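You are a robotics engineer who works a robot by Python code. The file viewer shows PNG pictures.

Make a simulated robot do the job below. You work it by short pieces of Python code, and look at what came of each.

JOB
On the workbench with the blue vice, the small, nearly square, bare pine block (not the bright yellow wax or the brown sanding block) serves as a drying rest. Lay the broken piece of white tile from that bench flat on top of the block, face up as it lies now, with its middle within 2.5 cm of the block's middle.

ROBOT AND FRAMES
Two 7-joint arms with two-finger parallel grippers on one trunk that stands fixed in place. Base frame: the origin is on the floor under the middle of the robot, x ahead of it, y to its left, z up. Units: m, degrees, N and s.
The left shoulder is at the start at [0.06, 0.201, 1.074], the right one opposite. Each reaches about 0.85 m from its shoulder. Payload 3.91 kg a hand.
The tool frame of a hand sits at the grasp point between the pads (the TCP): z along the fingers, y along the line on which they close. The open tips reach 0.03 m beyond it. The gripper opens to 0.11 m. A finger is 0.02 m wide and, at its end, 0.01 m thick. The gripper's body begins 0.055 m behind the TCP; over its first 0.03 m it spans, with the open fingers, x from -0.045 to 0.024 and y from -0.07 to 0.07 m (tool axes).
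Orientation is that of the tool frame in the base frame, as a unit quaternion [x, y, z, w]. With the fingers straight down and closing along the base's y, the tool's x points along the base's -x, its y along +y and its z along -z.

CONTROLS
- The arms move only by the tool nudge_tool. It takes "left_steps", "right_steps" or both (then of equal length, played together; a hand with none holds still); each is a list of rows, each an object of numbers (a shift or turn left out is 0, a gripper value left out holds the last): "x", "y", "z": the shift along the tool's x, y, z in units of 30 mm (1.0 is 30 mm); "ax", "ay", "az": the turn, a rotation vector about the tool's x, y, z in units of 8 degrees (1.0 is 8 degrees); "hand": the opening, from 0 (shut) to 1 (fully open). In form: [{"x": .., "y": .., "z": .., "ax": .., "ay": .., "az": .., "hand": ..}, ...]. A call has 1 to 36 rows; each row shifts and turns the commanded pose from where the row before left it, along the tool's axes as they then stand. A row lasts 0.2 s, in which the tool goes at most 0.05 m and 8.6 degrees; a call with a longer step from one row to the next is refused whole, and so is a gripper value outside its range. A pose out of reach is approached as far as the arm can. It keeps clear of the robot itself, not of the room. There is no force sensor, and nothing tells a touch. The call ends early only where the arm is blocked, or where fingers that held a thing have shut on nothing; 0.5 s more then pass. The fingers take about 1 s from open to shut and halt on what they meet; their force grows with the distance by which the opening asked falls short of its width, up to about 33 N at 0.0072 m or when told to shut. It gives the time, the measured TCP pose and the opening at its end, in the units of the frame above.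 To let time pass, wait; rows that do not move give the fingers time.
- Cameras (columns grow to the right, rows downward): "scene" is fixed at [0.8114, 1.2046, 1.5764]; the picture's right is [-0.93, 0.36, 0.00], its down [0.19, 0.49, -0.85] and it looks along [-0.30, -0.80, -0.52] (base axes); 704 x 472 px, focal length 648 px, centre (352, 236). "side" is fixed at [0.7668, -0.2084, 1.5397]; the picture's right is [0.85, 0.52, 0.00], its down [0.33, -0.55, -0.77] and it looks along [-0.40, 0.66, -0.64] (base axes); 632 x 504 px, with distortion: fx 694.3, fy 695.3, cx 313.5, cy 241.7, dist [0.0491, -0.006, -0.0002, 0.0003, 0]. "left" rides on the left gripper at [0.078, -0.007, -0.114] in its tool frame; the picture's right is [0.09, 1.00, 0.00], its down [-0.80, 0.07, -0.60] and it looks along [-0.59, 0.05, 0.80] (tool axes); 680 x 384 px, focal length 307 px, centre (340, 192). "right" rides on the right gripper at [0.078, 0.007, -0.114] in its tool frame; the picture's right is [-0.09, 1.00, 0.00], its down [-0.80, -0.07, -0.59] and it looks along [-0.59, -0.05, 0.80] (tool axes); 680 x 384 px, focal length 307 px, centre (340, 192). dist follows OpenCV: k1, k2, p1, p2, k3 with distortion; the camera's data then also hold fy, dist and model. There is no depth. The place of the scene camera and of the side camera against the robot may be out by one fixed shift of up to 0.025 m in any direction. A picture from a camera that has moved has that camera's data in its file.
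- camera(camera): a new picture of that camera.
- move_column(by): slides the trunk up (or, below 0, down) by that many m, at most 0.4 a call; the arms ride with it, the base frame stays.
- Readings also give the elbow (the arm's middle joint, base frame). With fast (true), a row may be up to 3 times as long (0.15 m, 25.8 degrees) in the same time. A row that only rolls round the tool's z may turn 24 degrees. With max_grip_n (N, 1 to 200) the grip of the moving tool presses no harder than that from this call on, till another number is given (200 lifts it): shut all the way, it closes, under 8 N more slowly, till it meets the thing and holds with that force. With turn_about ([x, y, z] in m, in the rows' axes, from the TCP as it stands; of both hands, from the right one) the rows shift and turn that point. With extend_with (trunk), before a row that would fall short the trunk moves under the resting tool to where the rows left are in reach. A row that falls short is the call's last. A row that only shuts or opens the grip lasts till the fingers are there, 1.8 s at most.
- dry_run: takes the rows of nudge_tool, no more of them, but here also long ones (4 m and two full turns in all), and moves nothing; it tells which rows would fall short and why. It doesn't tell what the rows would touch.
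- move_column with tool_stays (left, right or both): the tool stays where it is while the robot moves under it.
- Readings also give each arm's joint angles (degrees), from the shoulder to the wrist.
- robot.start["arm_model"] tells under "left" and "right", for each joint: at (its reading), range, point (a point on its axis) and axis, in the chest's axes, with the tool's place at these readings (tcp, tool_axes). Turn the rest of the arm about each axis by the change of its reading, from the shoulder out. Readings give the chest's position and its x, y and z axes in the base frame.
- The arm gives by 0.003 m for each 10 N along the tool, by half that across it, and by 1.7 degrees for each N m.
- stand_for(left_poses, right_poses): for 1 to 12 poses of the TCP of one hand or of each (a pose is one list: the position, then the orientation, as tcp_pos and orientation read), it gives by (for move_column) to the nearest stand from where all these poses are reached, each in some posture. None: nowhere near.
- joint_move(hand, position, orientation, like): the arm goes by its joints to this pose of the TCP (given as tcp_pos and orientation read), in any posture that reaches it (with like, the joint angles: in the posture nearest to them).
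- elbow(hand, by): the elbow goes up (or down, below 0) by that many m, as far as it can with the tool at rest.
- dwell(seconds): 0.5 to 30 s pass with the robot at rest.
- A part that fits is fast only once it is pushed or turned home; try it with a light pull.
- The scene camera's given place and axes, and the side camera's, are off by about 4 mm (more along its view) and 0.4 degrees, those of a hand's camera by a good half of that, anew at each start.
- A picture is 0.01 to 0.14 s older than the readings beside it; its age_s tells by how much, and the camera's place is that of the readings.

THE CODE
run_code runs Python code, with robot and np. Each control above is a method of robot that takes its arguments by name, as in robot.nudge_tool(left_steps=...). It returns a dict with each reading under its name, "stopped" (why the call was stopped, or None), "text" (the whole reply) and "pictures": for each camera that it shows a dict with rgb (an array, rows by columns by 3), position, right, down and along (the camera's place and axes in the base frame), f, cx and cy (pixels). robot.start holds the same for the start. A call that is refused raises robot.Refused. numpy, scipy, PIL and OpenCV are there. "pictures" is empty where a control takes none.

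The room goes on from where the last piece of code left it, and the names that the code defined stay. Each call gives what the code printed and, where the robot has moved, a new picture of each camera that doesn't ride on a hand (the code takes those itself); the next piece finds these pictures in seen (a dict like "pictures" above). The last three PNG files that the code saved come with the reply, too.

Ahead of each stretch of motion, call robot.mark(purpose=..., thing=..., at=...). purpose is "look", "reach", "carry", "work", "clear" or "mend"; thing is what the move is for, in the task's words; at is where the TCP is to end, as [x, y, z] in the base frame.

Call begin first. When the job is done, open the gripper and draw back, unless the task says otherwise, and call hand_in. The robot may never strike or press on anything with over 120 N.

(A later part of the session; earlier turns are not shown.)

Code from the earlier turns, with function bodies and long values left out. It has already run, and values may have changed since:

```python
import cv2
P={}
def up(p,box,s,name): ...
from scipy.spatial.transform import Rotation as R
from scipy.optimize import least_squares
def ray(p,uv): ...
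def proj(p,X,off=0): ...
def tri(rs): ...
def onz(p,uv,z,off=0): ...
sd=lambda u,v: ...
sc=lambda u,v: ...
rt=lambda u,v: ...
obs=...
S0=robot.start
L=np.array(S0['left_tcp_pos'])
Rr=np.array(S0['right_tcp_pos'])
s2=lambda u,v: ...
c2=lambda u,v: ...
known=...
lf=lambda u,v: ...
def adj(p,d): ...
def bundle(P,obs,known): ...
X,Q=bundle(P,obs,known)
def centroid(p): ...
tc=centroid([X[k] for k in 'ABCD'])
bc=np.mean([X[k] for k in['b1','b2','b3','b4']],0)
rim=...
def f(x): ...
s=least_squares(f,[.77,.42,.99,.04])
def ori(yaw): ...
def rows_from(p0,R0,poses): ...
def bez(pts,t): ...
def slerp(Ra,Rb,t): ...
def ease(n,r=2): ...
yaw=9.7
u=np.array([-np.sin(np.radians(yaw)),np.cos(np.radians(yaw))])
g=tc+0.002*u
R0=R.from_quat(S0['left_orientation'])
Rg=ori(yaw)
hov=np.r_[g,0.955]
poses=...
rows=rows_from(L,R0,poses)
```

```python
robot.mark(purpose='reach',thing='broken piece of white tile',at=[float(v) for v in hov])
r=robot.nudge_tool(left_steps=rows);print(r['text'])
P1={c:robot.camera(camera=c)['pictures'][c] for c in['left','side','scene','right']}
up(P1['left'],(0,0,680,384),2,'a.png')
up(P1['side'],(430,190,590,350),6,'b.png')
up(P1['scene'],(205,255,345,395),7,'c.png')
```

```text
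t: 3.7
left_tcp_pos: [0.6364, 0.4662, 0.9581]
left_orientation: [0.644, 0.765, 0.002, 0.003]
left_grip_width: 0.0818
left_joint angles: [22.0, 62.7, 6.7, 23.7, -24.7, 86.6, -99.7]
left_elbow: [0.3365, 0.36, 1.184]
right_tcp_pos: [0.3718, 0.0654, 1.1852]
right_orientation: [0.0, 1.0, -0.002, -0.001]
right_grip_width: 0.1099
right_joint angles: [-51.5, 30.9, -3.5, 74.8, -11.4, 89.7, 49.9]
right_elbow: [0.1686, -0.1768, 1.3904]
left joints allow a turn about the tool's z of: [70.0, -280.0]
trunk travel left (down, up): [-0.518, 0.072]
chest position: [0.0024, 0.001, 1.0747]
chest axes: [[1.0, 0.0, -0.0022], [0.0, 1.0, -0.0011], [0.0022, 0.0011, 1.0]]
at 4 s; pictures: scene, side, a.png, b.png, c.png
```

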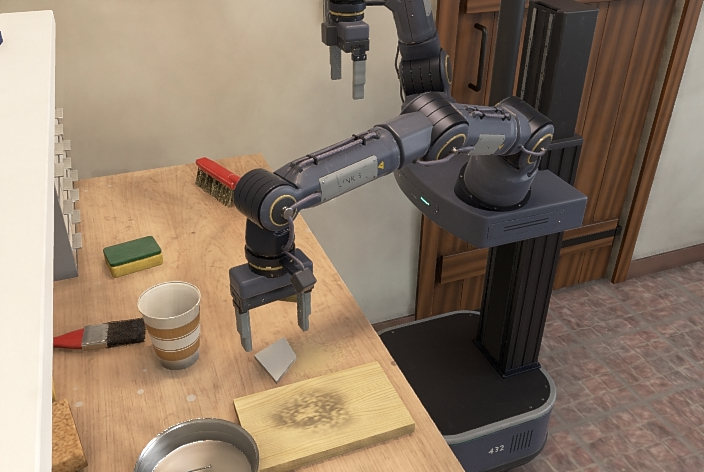

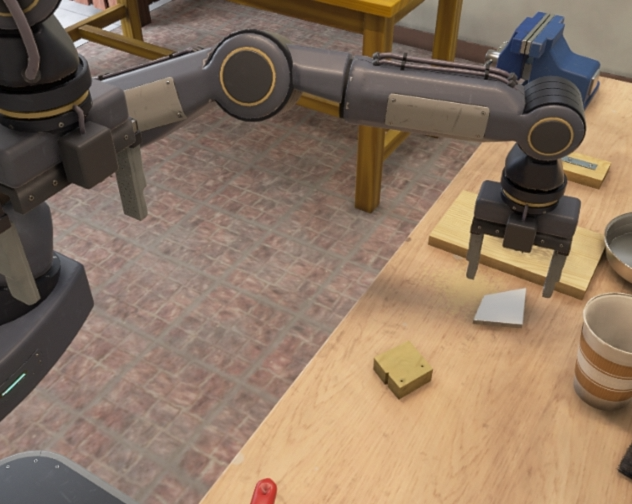

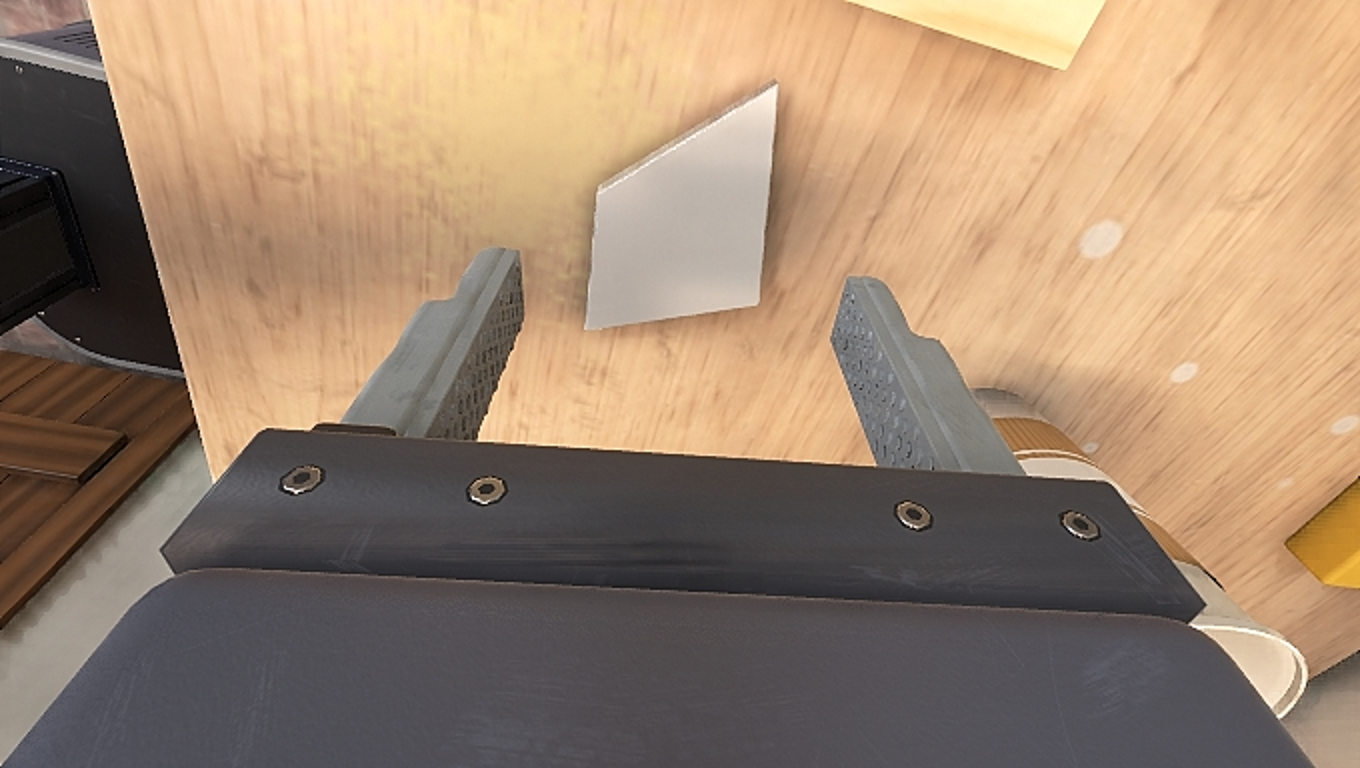

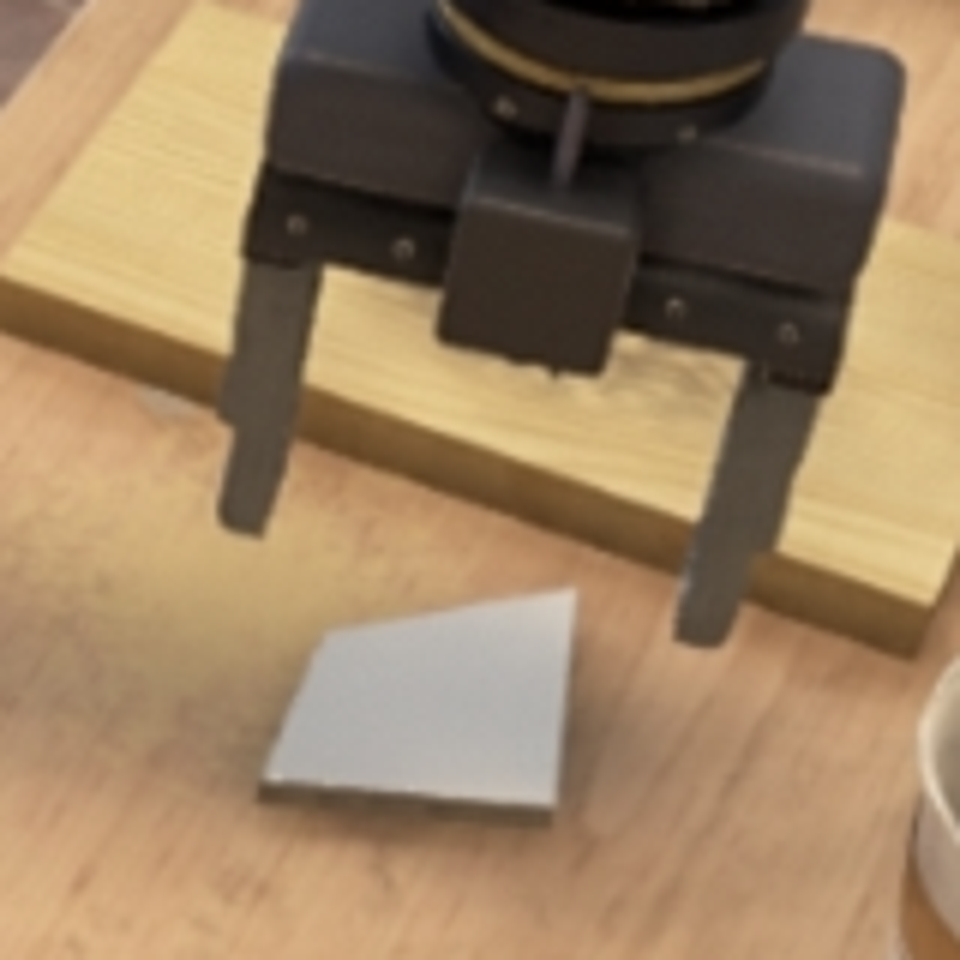

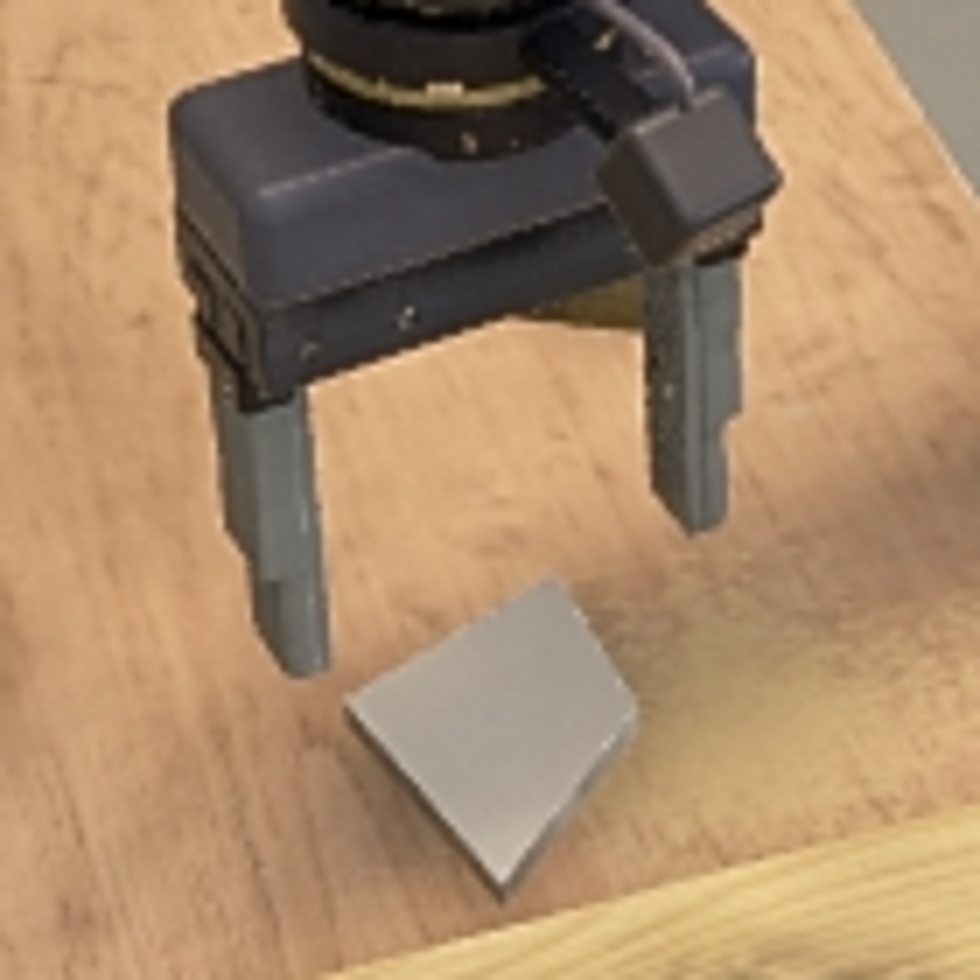

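```python
r1=robot.camera(camera='left');print(r1['text'])
T1=np.array(r['left_tcp_pos']);R1=R.from_quat(r['left_orientation']);w=r['left_grip_width']/2
print('cam in tool',R1.inv().apply(P1['left']['position']-T1), R0.inv().apply(P['left']['position']-L))
PP=dict(P);PP['left1']=P1['left']
o2={k:dict(v) for k,v in obs.items()}
for k,uv in dict(A=(585,330),B=(597,193),C=(778,85),D=(759,304),brd=(1065,69)).items(): o2[k]['left1']=(uv[0]/2,uv[1]/2)
s3=lambda u,v:(430+u/6,190+v/6);c3=lambda u,v:(205+u/7,255+v/7)
tp=lambda x,y,z=.03:T1+R1.apply([x,y,z])
k2=known+[('side',s3(262,538),tp(-.01,-w)),('side',s3(676,641),tp(-.01,w)),
('scene',c3(694,535),tp(.01,-w)),('scene',c3(652,488),tp(-.01,-w)),('scene',c3(330,668),tp(.01,w)),
('left1',(519/2,250/2),tp(.01,-w)),('left1',(523/2,308/2),tp(-.01,-w)),('left1',(848/2,277/2),tp(.01,w)),('left1',(831/2,333/2),tp(-.01,w))]
for c,uv,Xi in k2[len(known):]: print(c,np.array(uv),proj(Q.get(c,P1['left']),Xi))
for k in 'ABCD':print(k,onz(P1['left'],o2[k]['left1'],.887))
X2,Q2=bundle(PP,o2,k2)
for k in 'ABCD':print(k,R1.inv().apply(X2[k]-T1))
```

```text
taken
cam in tool [ 0.0763 -0.0083 -0.1133] [ 0.0792 -0.0055 -0.1141]
side [473.6667 279.6667] [474.7691 279.1477]
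side [542.6667 296.8333] [541.5964 295.6911]
scene [304.1429 331.4286] [303.9811 332.4744]
scene [298.1429 324.7143] [298.0015 325.1958]
scene [252.1429 350.4286] [254.0924 350.8129]
left1 [259.5 125. ] [263.5915 122.8535]
left1 [261.5 154. ] [265.7852 157.6773]
left1 [424.  138.5] [424.8957 136.2806]
left1 [415.5 166.5] [415.7216 169.3026]
A [0.6122 0.4223 0.887 ]
B [0.6075 0.4714 0.887 ]
C [0.6502 0.5137 0.887 ]
D [0.6678 0.4477 0.887 ]
cost 36.708977518711144 shift [-0.0094  0.0004 -0.0104]
[[ 0.0002 -0.0007  0.0004  0.0039  0.0028 -0.0035]
 [-0.0009  0.0008 -0.0012 -0.0006 -0.0047  0.0014]
 [ 0.0021 -0.0003  0.0011 -0.0016 -0.0061  0.0005]
 [ 0.0006  0.0008  0.0003 -0.0001 -0.0001  0.0004]]
A [0.6131 0.4225 0.887 ] [0.0004 0.0005 0.0007]
B [0.6087 0.4714 0.8873] [0.0003 0.0004 0.0008]
C [0.6511 0.5136 0.8876] [0.0004 0.0004 0.0009]
D [0.6684 0.4476 0.8871] [0.0004 0.0005 0.0008]
b1 [0.5398 0.291  0.9008] [0.0006 0.0007 0.0008]
b2 [0.5625 0.3358 0.9005] [0.0006 0.0008 0.0009]
b3 [0.6049 0.3109 0.9007] [0.0006 0.0008 0.001 ]
b4 [0.5843 0.2671 0.9003] [0.0007 0.0008 0.001 ]
h1 [0.5927 0.3082 0.9013] [0.0006 0.0008 0.001 ]
h2 [0.5823 0.2761 0.9017] [0.0007 0.0008 0.001 ]
brd [0.719  0.5368 0.8965] [0.0005 0.0005 0.0008]
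b1b [0.5398 0.2907 0.8806] [0.0006 0.0007 0.0009]
b2b [0.5631 0.3361 0.8799] [0.0008 0.0009 0.0011]
b3b [0.6052 0.3111 0.8807] [0.0006 0.0008 0.001 ]
Ab [0.6134 0.4235 0.8795] [0.0006 0.0012 0.0014]
Db [0.6684 0.4471 0.8816] [0.0006 0.0008 0.001 ]
A [-0.039  -0.0309  0.071 ]
B [ 0.0099 -0.0269  0.0706]
C [0.0443 0.0221 0.0705]
D [-0.0237  0.0279  0.0713]
at 4 s; pictures: none, as the robot has not moved
```

```python
tc=centroid([X2[k] for k in 'ABCD']);bc=np.mean([X2[k] for k in['b1','b2','b3','b4']],0);print(tc,bc)
G=np.array([0.6358,0.4670,0.9122])
robot.mark(purpose='reach',thing='broken piece of white tile',at=G.tolist())
poses=[(T1+(G-T1)*t,slerp(R1,Rg,0.6*t),None) for t in[.25,.55,.8,.94,1]]
r=robot.nudge_tool(left_steps=rows_from(T1,R1,poses));print(r['text'])
P2={c:robot.camera(camera=c)['pictures'][c] for c in['left','side','scene']}
print(P2['left']['position'])
up(P2['left'],(200,30,480,250),5,'a.png')
up(P2['side'],(450,260,560,350),10,'b.png')
up(P2['scene'],(230,310,330,395),10,'c.png')
```

```text
[0.6371 0.464 ] [0.5729 0.3012 0.9006]
t: 4.9
left_tcp_pos: [0.6342, 0.4673, 0.9116]
left_orientation: [0.644, 0.765, -0.001, -0.002]
left_grip_width: 0.0818
left_joint angles: [23.5, 65.1, 6.3, 26.9, -24.8, 81.3, -99.1]
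left_elbow: [0.3398, 0.3656, 1.1657]
right_tcp_pos: [0.3719, 0.0655, 1.1851]
right_orientation: [0.0, 1.0, -0.002, -0.001]
right_grip_width: 0.1099
right_joint angles: [-51.5, 30.9, -3.5, 74.8, -11.4, 89.6, 49.9]
right_elbow: [0.1686, -0.1768, 1.3904]
left joints allow a turn about the tool's z of: [70.0, -280.0]
trunk travel left (down, up): [-0.518, 0.072]
chest position: [0.0026, 0.0011, 1.0747]
chest axes: [[1.0, 0.0, -0.0023], [0.0, 1.0, -0.0012], [0.0023, 0.0012, 1.0]]
[0.6157 0.5421 1.025 ]
at 5 s; pictures: scene, side, a.png, b.png, c.png
```

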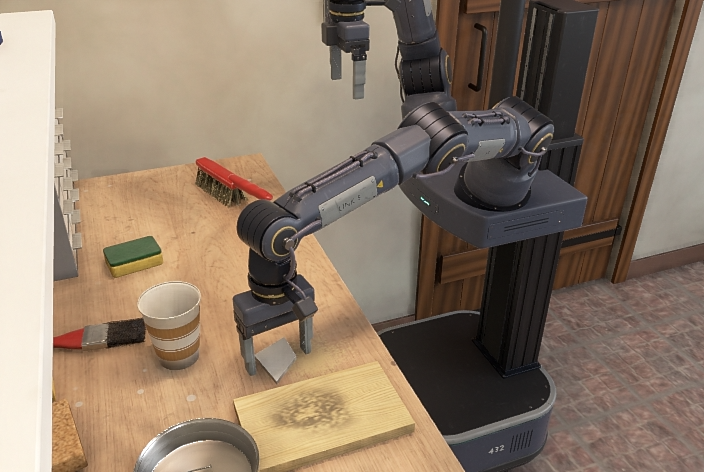

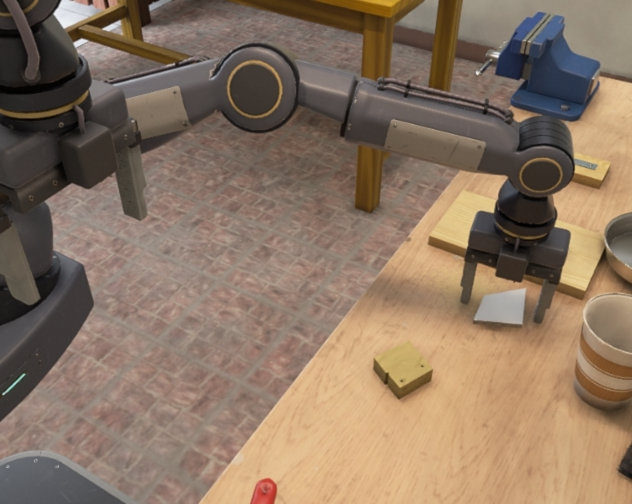

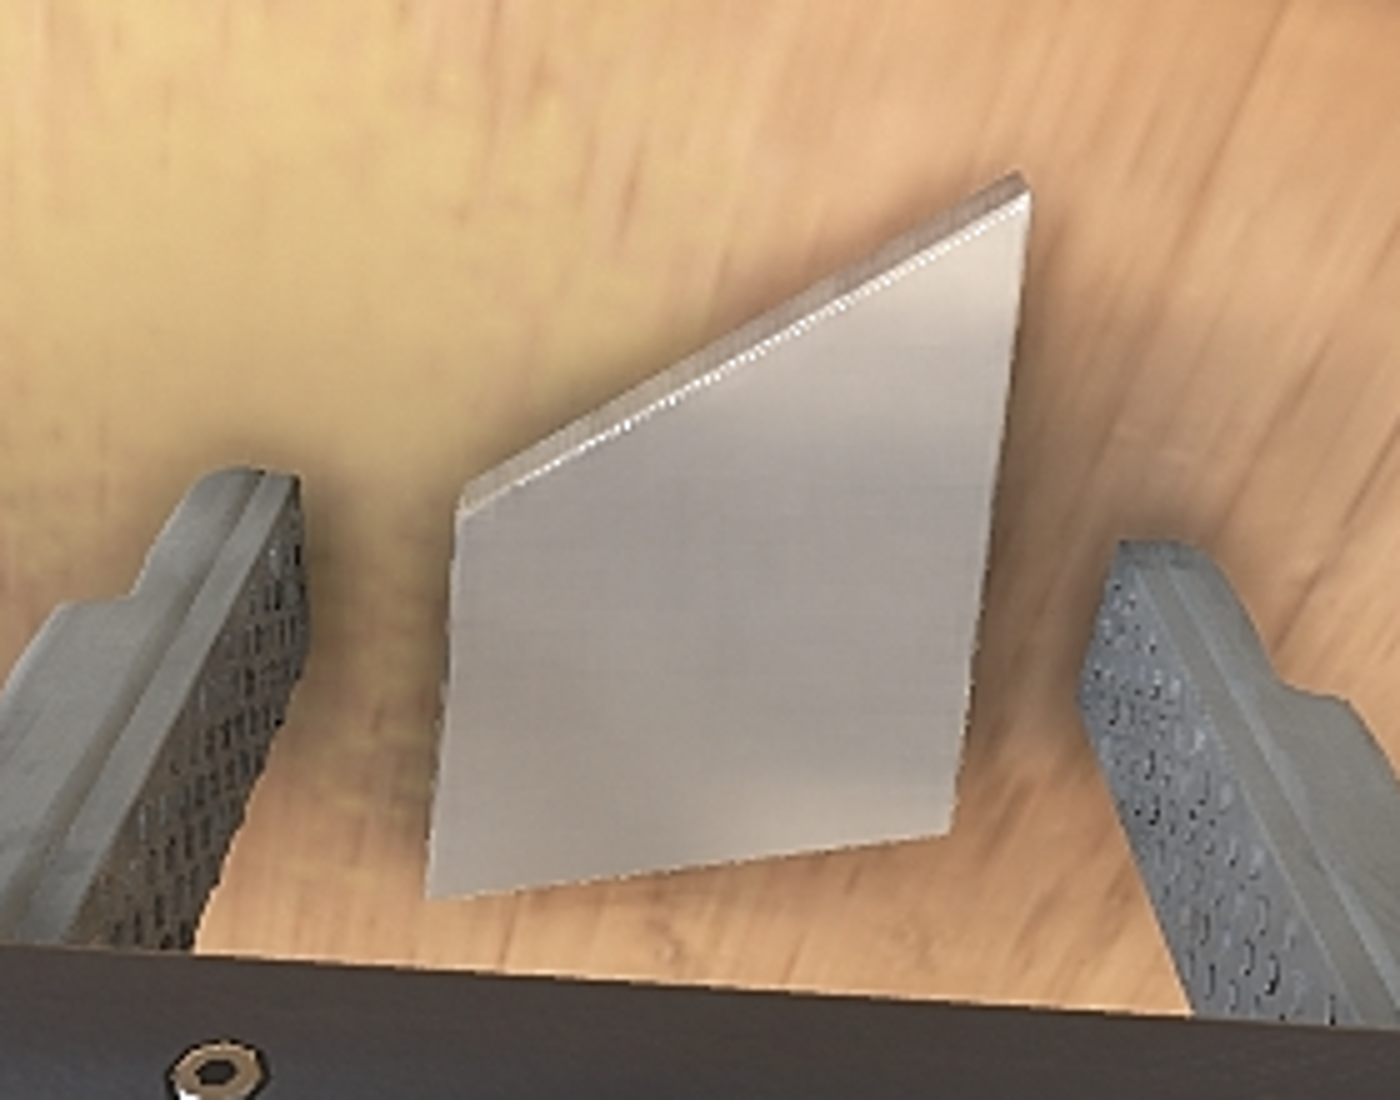

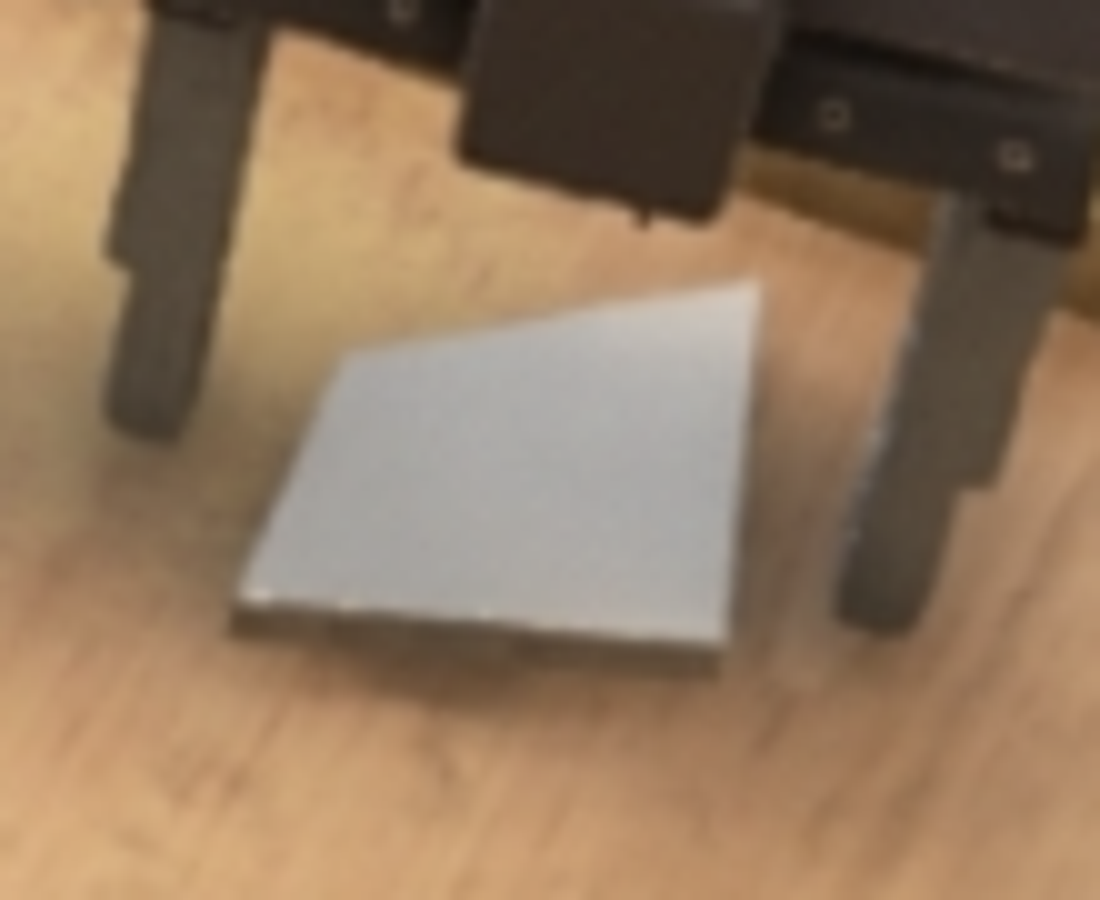

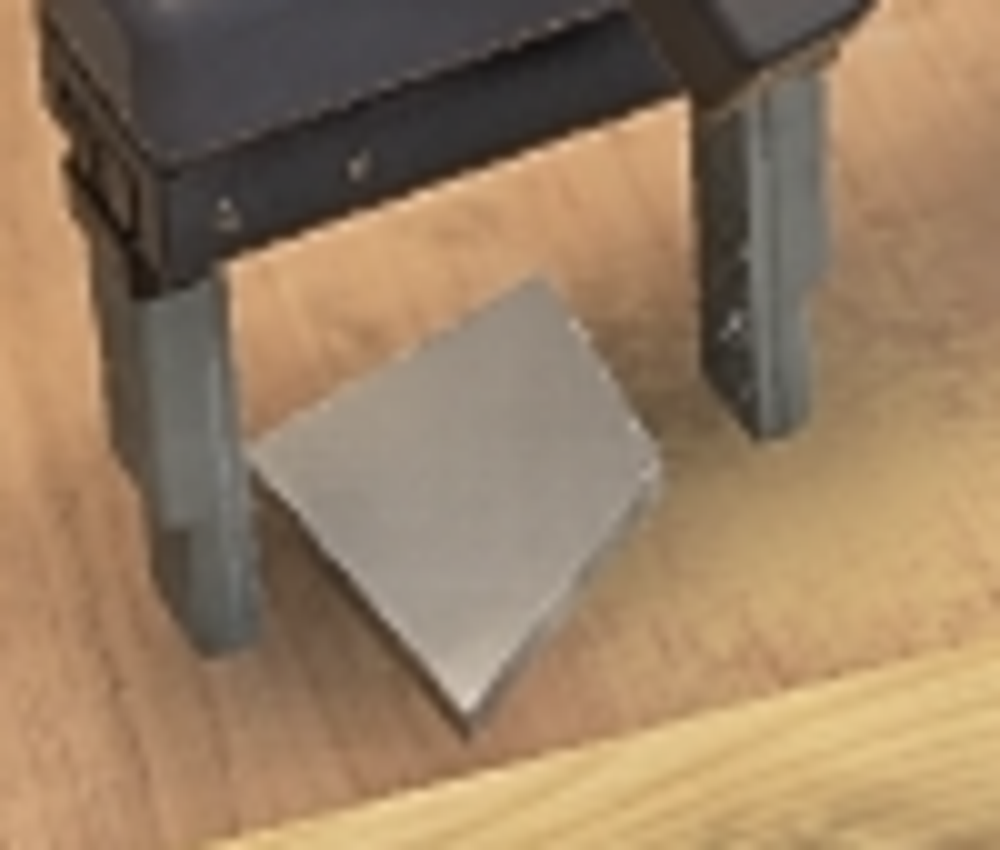

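```python
r=robot.nudge_tool(left_steps=[dict(hand=0.0)],max_grip_n=18);print(r['text'])
P3={c:robot.camera(camera=c)['pictures'][c] for c in['left','side','scene']}
up(P3['left'],(200,30,480,250),5,'a.png')
up(P3['side'],(450,260,560,350),10,'b.png')
```

```text
t: 7.0
left_tcp_pos: [0.6339, 0.4673, 0.9121]
left_orientation: [0.644, 0.765, -0.002, 0.002]
left_grip_width: 0.0549
left_joint angles: [23.6, 65.0, 6.4, 27.0, -24.6, 81.2, -99.2]
left_elbow: [0.3416, 0.3662, 1.1656]
right_tcp_pos: [0.3717, 0.0655, 1.1852]
right_orientation: [0.0, 1.0, -0.002, -0.001]
right_grip_width: 0.1099
right_joint angles: [-51.5, 30.9, -3.5, 74.7, -11.4, 89.6, 49.9]
right_elbow: [0.1686, -0.1768, 1.3904]
left joints allow a turn about the tool's z of: [70.0, -280.0]
trunk travel left (down, up): [-0.518, 0.072]
chest position: [0.0023, 0.001, 1.0747]
chest axes: [[1.0, 0.0, -0.0021], [0.0, 1.0, -0.0012], [0.0021, 0.0012, 1.0]]
at 7 s; pictures: scene, side, a.png, b.png
```

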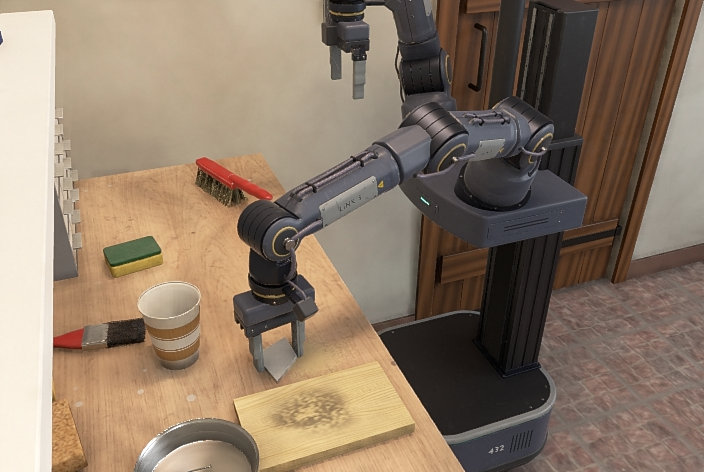

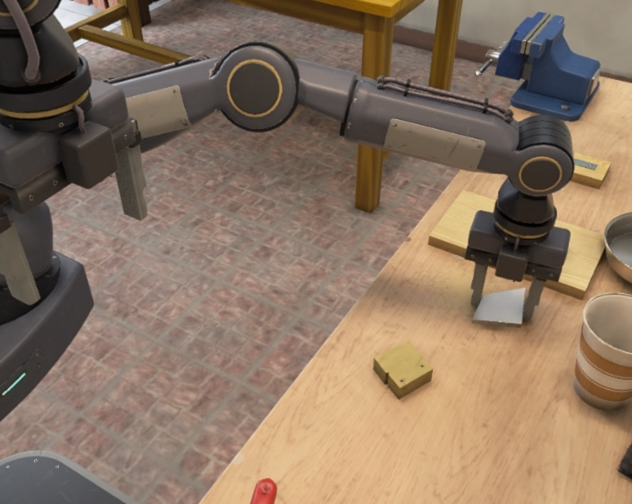

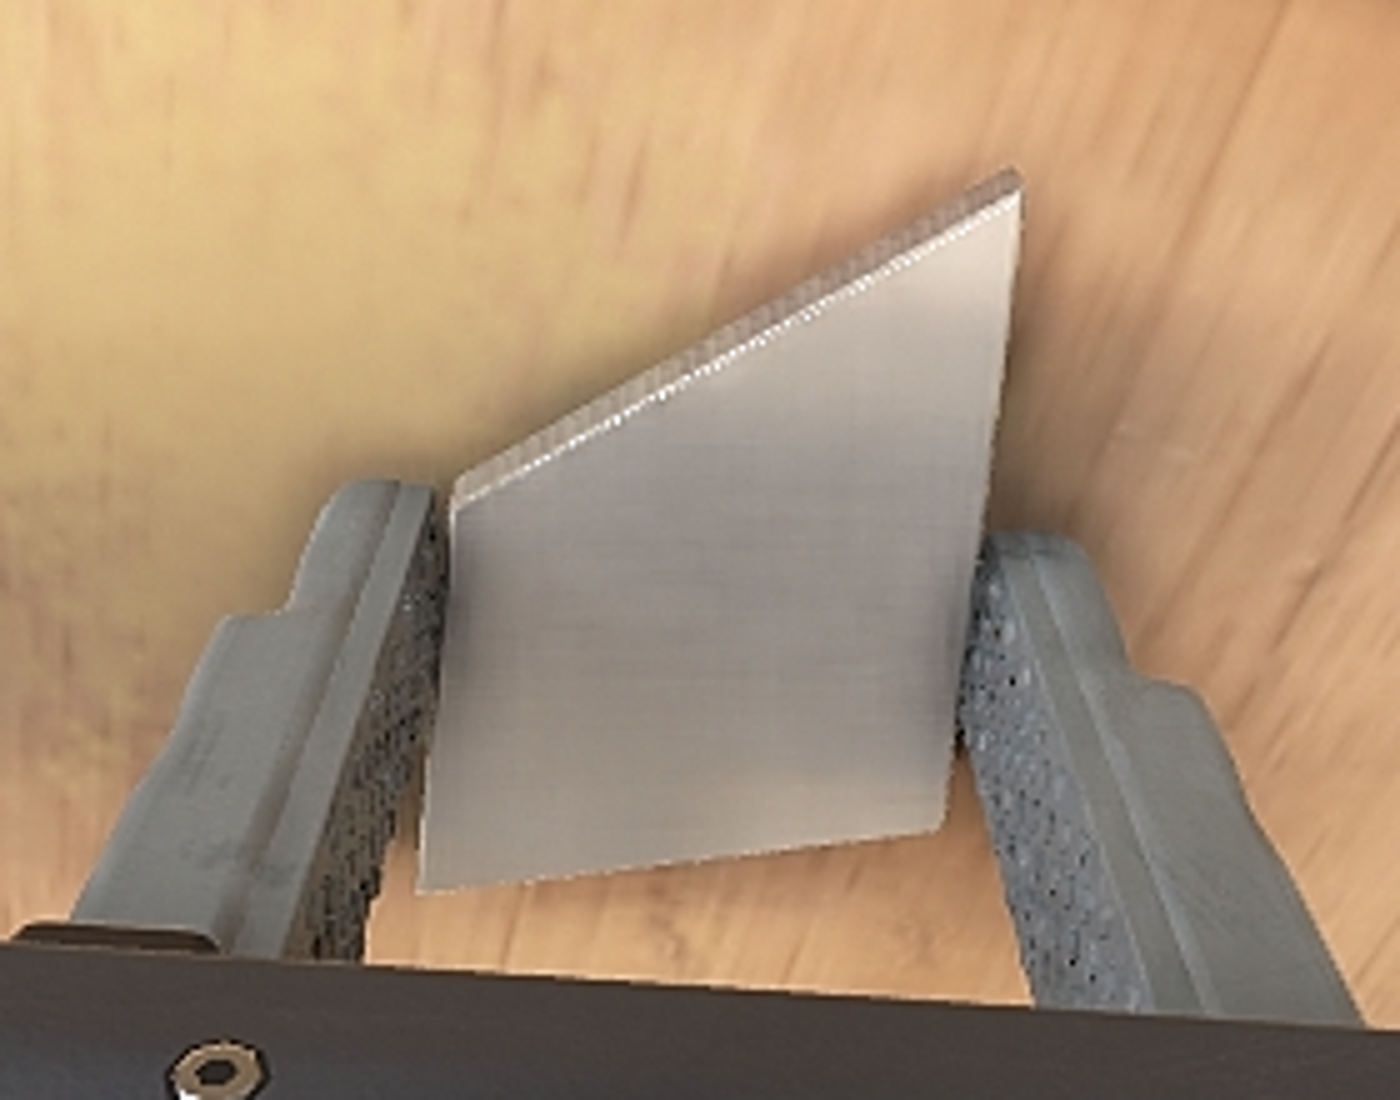

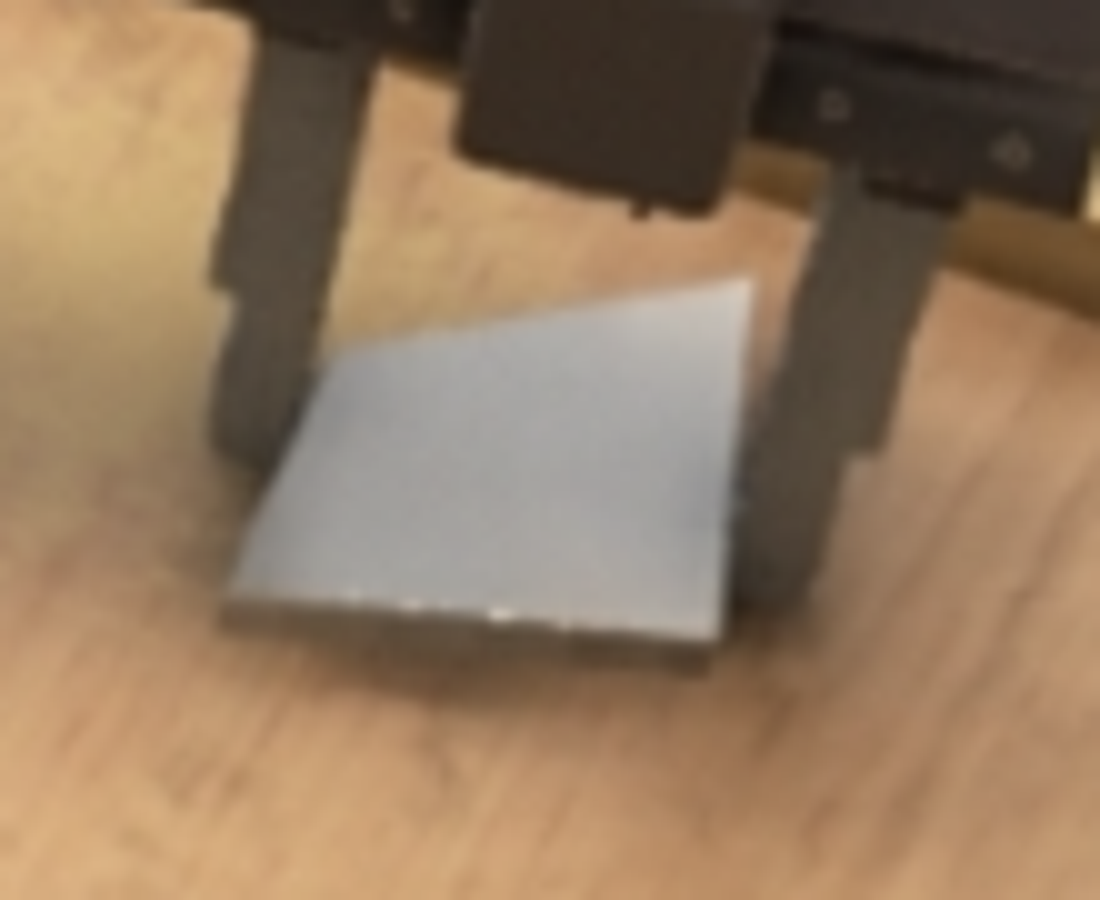

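```python
T3=np.array([0.6340,0.4673,0.9118])
H=np.array([0.5710,0.3043,0.947])
robot.mark(purpose='carry',thing='broken piece of white tile',at=[0.571,0.3043,0.932])
ctrl=[T3,T3+[0,0,.07],H+[0,0,.04],H]
poses=[(bez(ctrl,t),Rg,None) for t in ease(12,3)]
print(np.array([p[0] for p in poses]))
r=robot.nudge_tool(left_steps=rows_from(T3,Rg,poses));print(r['text'])
P4={c:robot.camera(camera=c)['pictures'][c] for c in['left','side','scene']}
print(P4['left']['position'])
up(P4['left'],(200,30,480,250),5,'a.png')
up(P4['side'],(350,295,470,410),8,'b.png')
up(P4['scene'],(240,230,340,315),10,'c.png')
```

```text
[[0.6339 0.4669 0.9175]
 [0.6328 0.4641 0.928 ]
 [0.6293 0.4552 0.9415]
 [0.6221 0.4366 0.9556]
 [0.6128 0.4125 0.9652]
 [0.6025 0.3858 0.9707]
 [0.5922 0.3591 0.972 ]
 [0.5829 0.335  0.9695]
 [0.5757 0.3164 0.9631]
 [0.5722 0.3075 0.956 ]
 [0.5711 0.3047 0.9502]
 [0.571  0.3043 0.947 ]]
t: 9.9
left_tcp_pos: [0.5714, 0.3029, 0.9471]
left_orientation: [0.644, 0.765, -0.001, 0.002]
left_grip_width: 0.0549
left_joint angles: [10.6, 43.6, 5.4, 72.1, -26.2, 64.3, -75.5]
left_elbow: [0.2898, 0.326, 1.289]
right_tcp_pos: [0.3719, 0.0654, 1.1851]
right_orientation: [0.0, 1.0, -0.002, -0.001]
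right_grip_width: 0.1099
right_joint angles: [-51.5, 30.9, -3.5, 74.7, -11.4, 89.7, 49.9]
right_elbow: [0.1686, -0.1768, 1.3904]
left joints allow a turn about the tool's z of: [110.0, -280.0]
trunk travel left (down, up): [-0.518, 0.072]
chest position: [0.0023, 0.0008, 1.0747]
chest axes: [[1.0, 0.0, -0.0021], [0.0, 1.0, -0.0009], [0.0021, 0.0009, 1.0]]
[0.5522 0.3773 1.061 ]
at 10 s; pictures: scene, side, a.png, b.png, c.png
```

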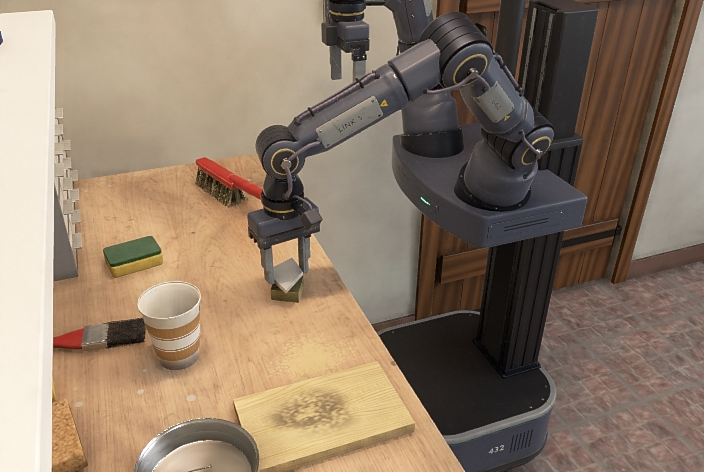

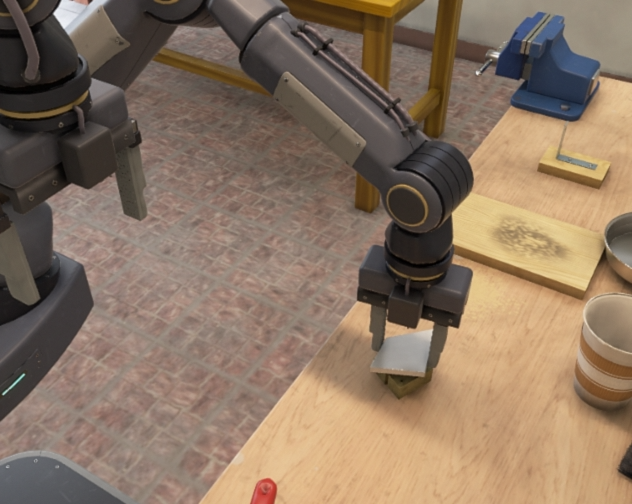

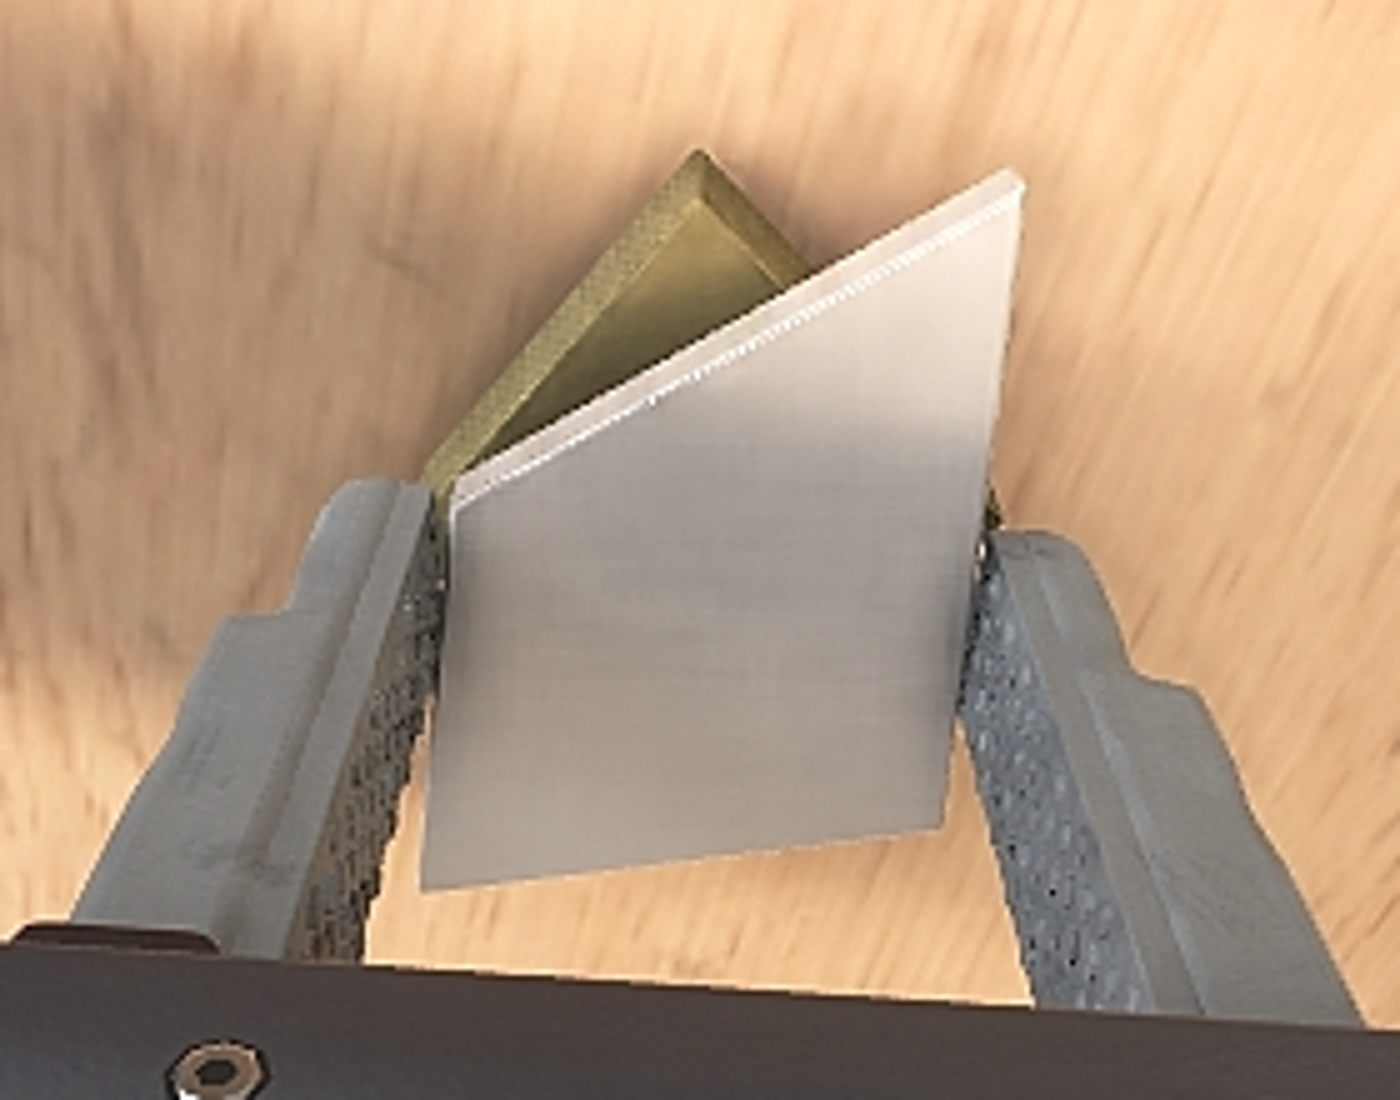

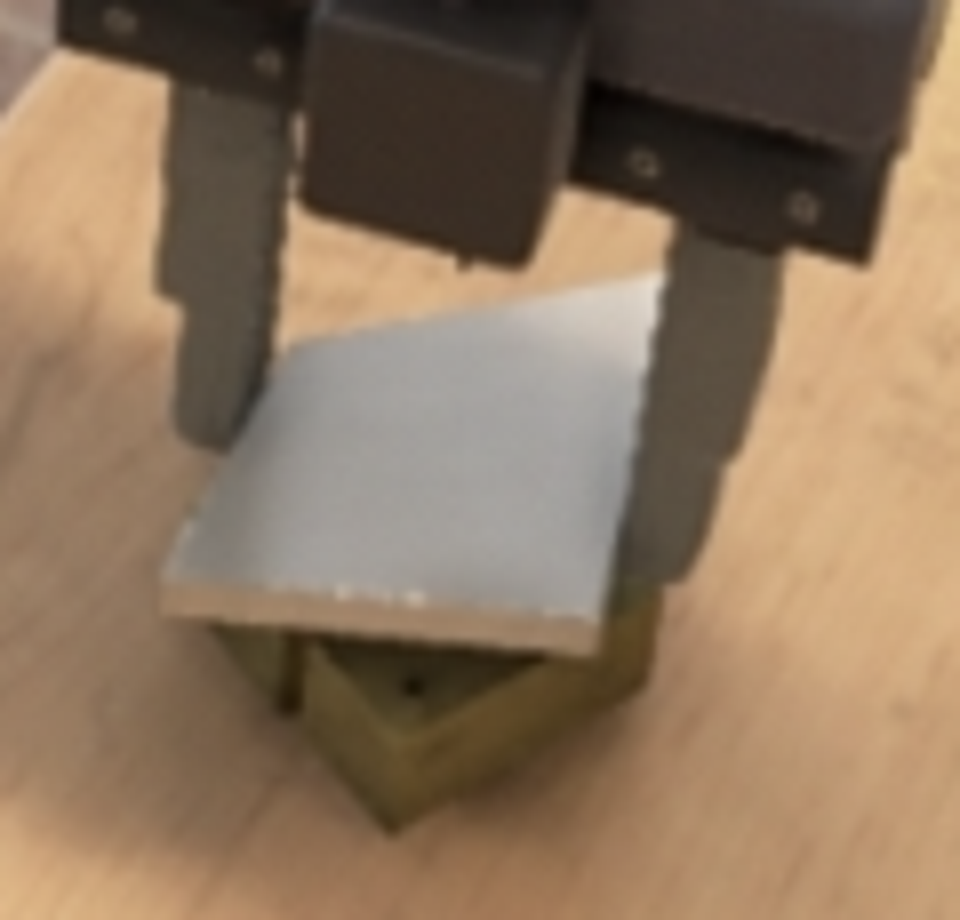

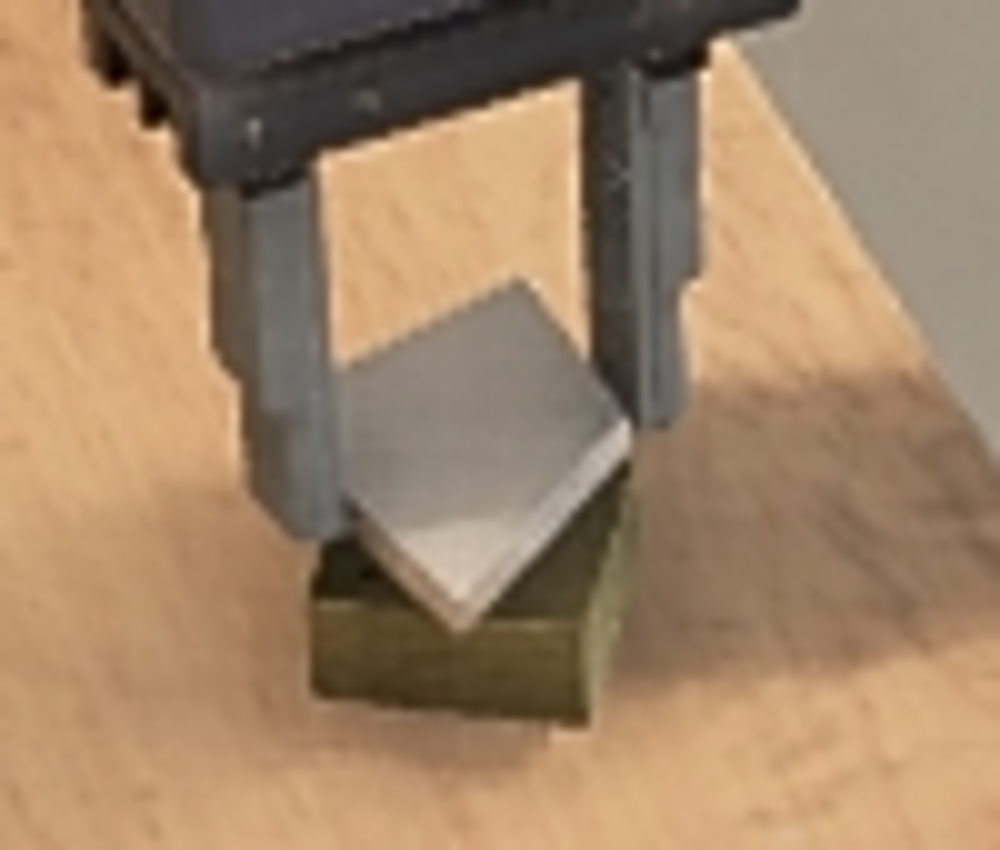

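```python
print('b2',onz(P4['left'],(200+703/5,30+198/5),.9006),X2['b2'])
print('A',tri([ray(Q2['side'],(350+161/8,295+573/8)),ray(Q2['scene'],(240+52.0,230+27.8))]))
T4=np.array(r['left_tcp_pos']);D=np.array([0.5712,0.3040,0.9315])
robot.mark(purpose='carry',thing='broken piece of white tile',at=D.tolist())
poses=[(T4+(D-T4)*t,Rg,None) for t in[.35,.68,.88,1]]
r=robot.nudge_tool(left_steps=rows_from(T4,Rg,poses));print(r['text'])
P5={c:robot.camera(camera=c)['pictures'][c] for c in['left','side','scene']}
up(P5['left'],(200,30,480,250),5,'a.png')
up(P5['side'],(350,295,470,410),8,'b.png')
up(P5['scene'],(240,230,340,315),10,'c.png')
```

```text
b2 [0.5632 0.336  0.9006] [0.5625 0.3358 0.9005]
A (array([0.5499, 0.2592, 0.9229]), [np.float64(0.0006230685997443571), np.float64(0.0006230685997444117)])
t: 10.9
left_tcp_pos: [0.5723, 0.3042, 0.9341]
left_orientation: [0.644, 0.765, -0.001, 0.002]
left_grip_width: 0.0549
left_joint angles: [11.2, 44.8, 5.2, 72.6, -26.5, 62.5, -75.4]
left_elbow: [0.2914, 0.3263, 1.2835]
right_tcp_pos: [0.3718, 0.0653, 1.1852]
right_orientation: [0.0, 1.0, -0.002, -0.001]
right_grip_width: 0.1099
right_joint angles: [-51.5, 30.9, -3.5, 74.7, -11.4, 89.7, 49.9]
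right_elbow: [0.1686, -0.1768, 1.3904]
left joints allow a turn about the tool's z of: [110.0, -270.0]
trunk travel left (down, up): [-0.518, 0.072]
chest position: [0.0022, 0.0007, 1.0748]
chest axes: [[1.0, 0.0, -0.002], [0.0, 1.0, -0.0008], [0.002, 0.0008, 1.0]]
at 11 s; pictures: scene, side, a.png, b.png, c.png
```

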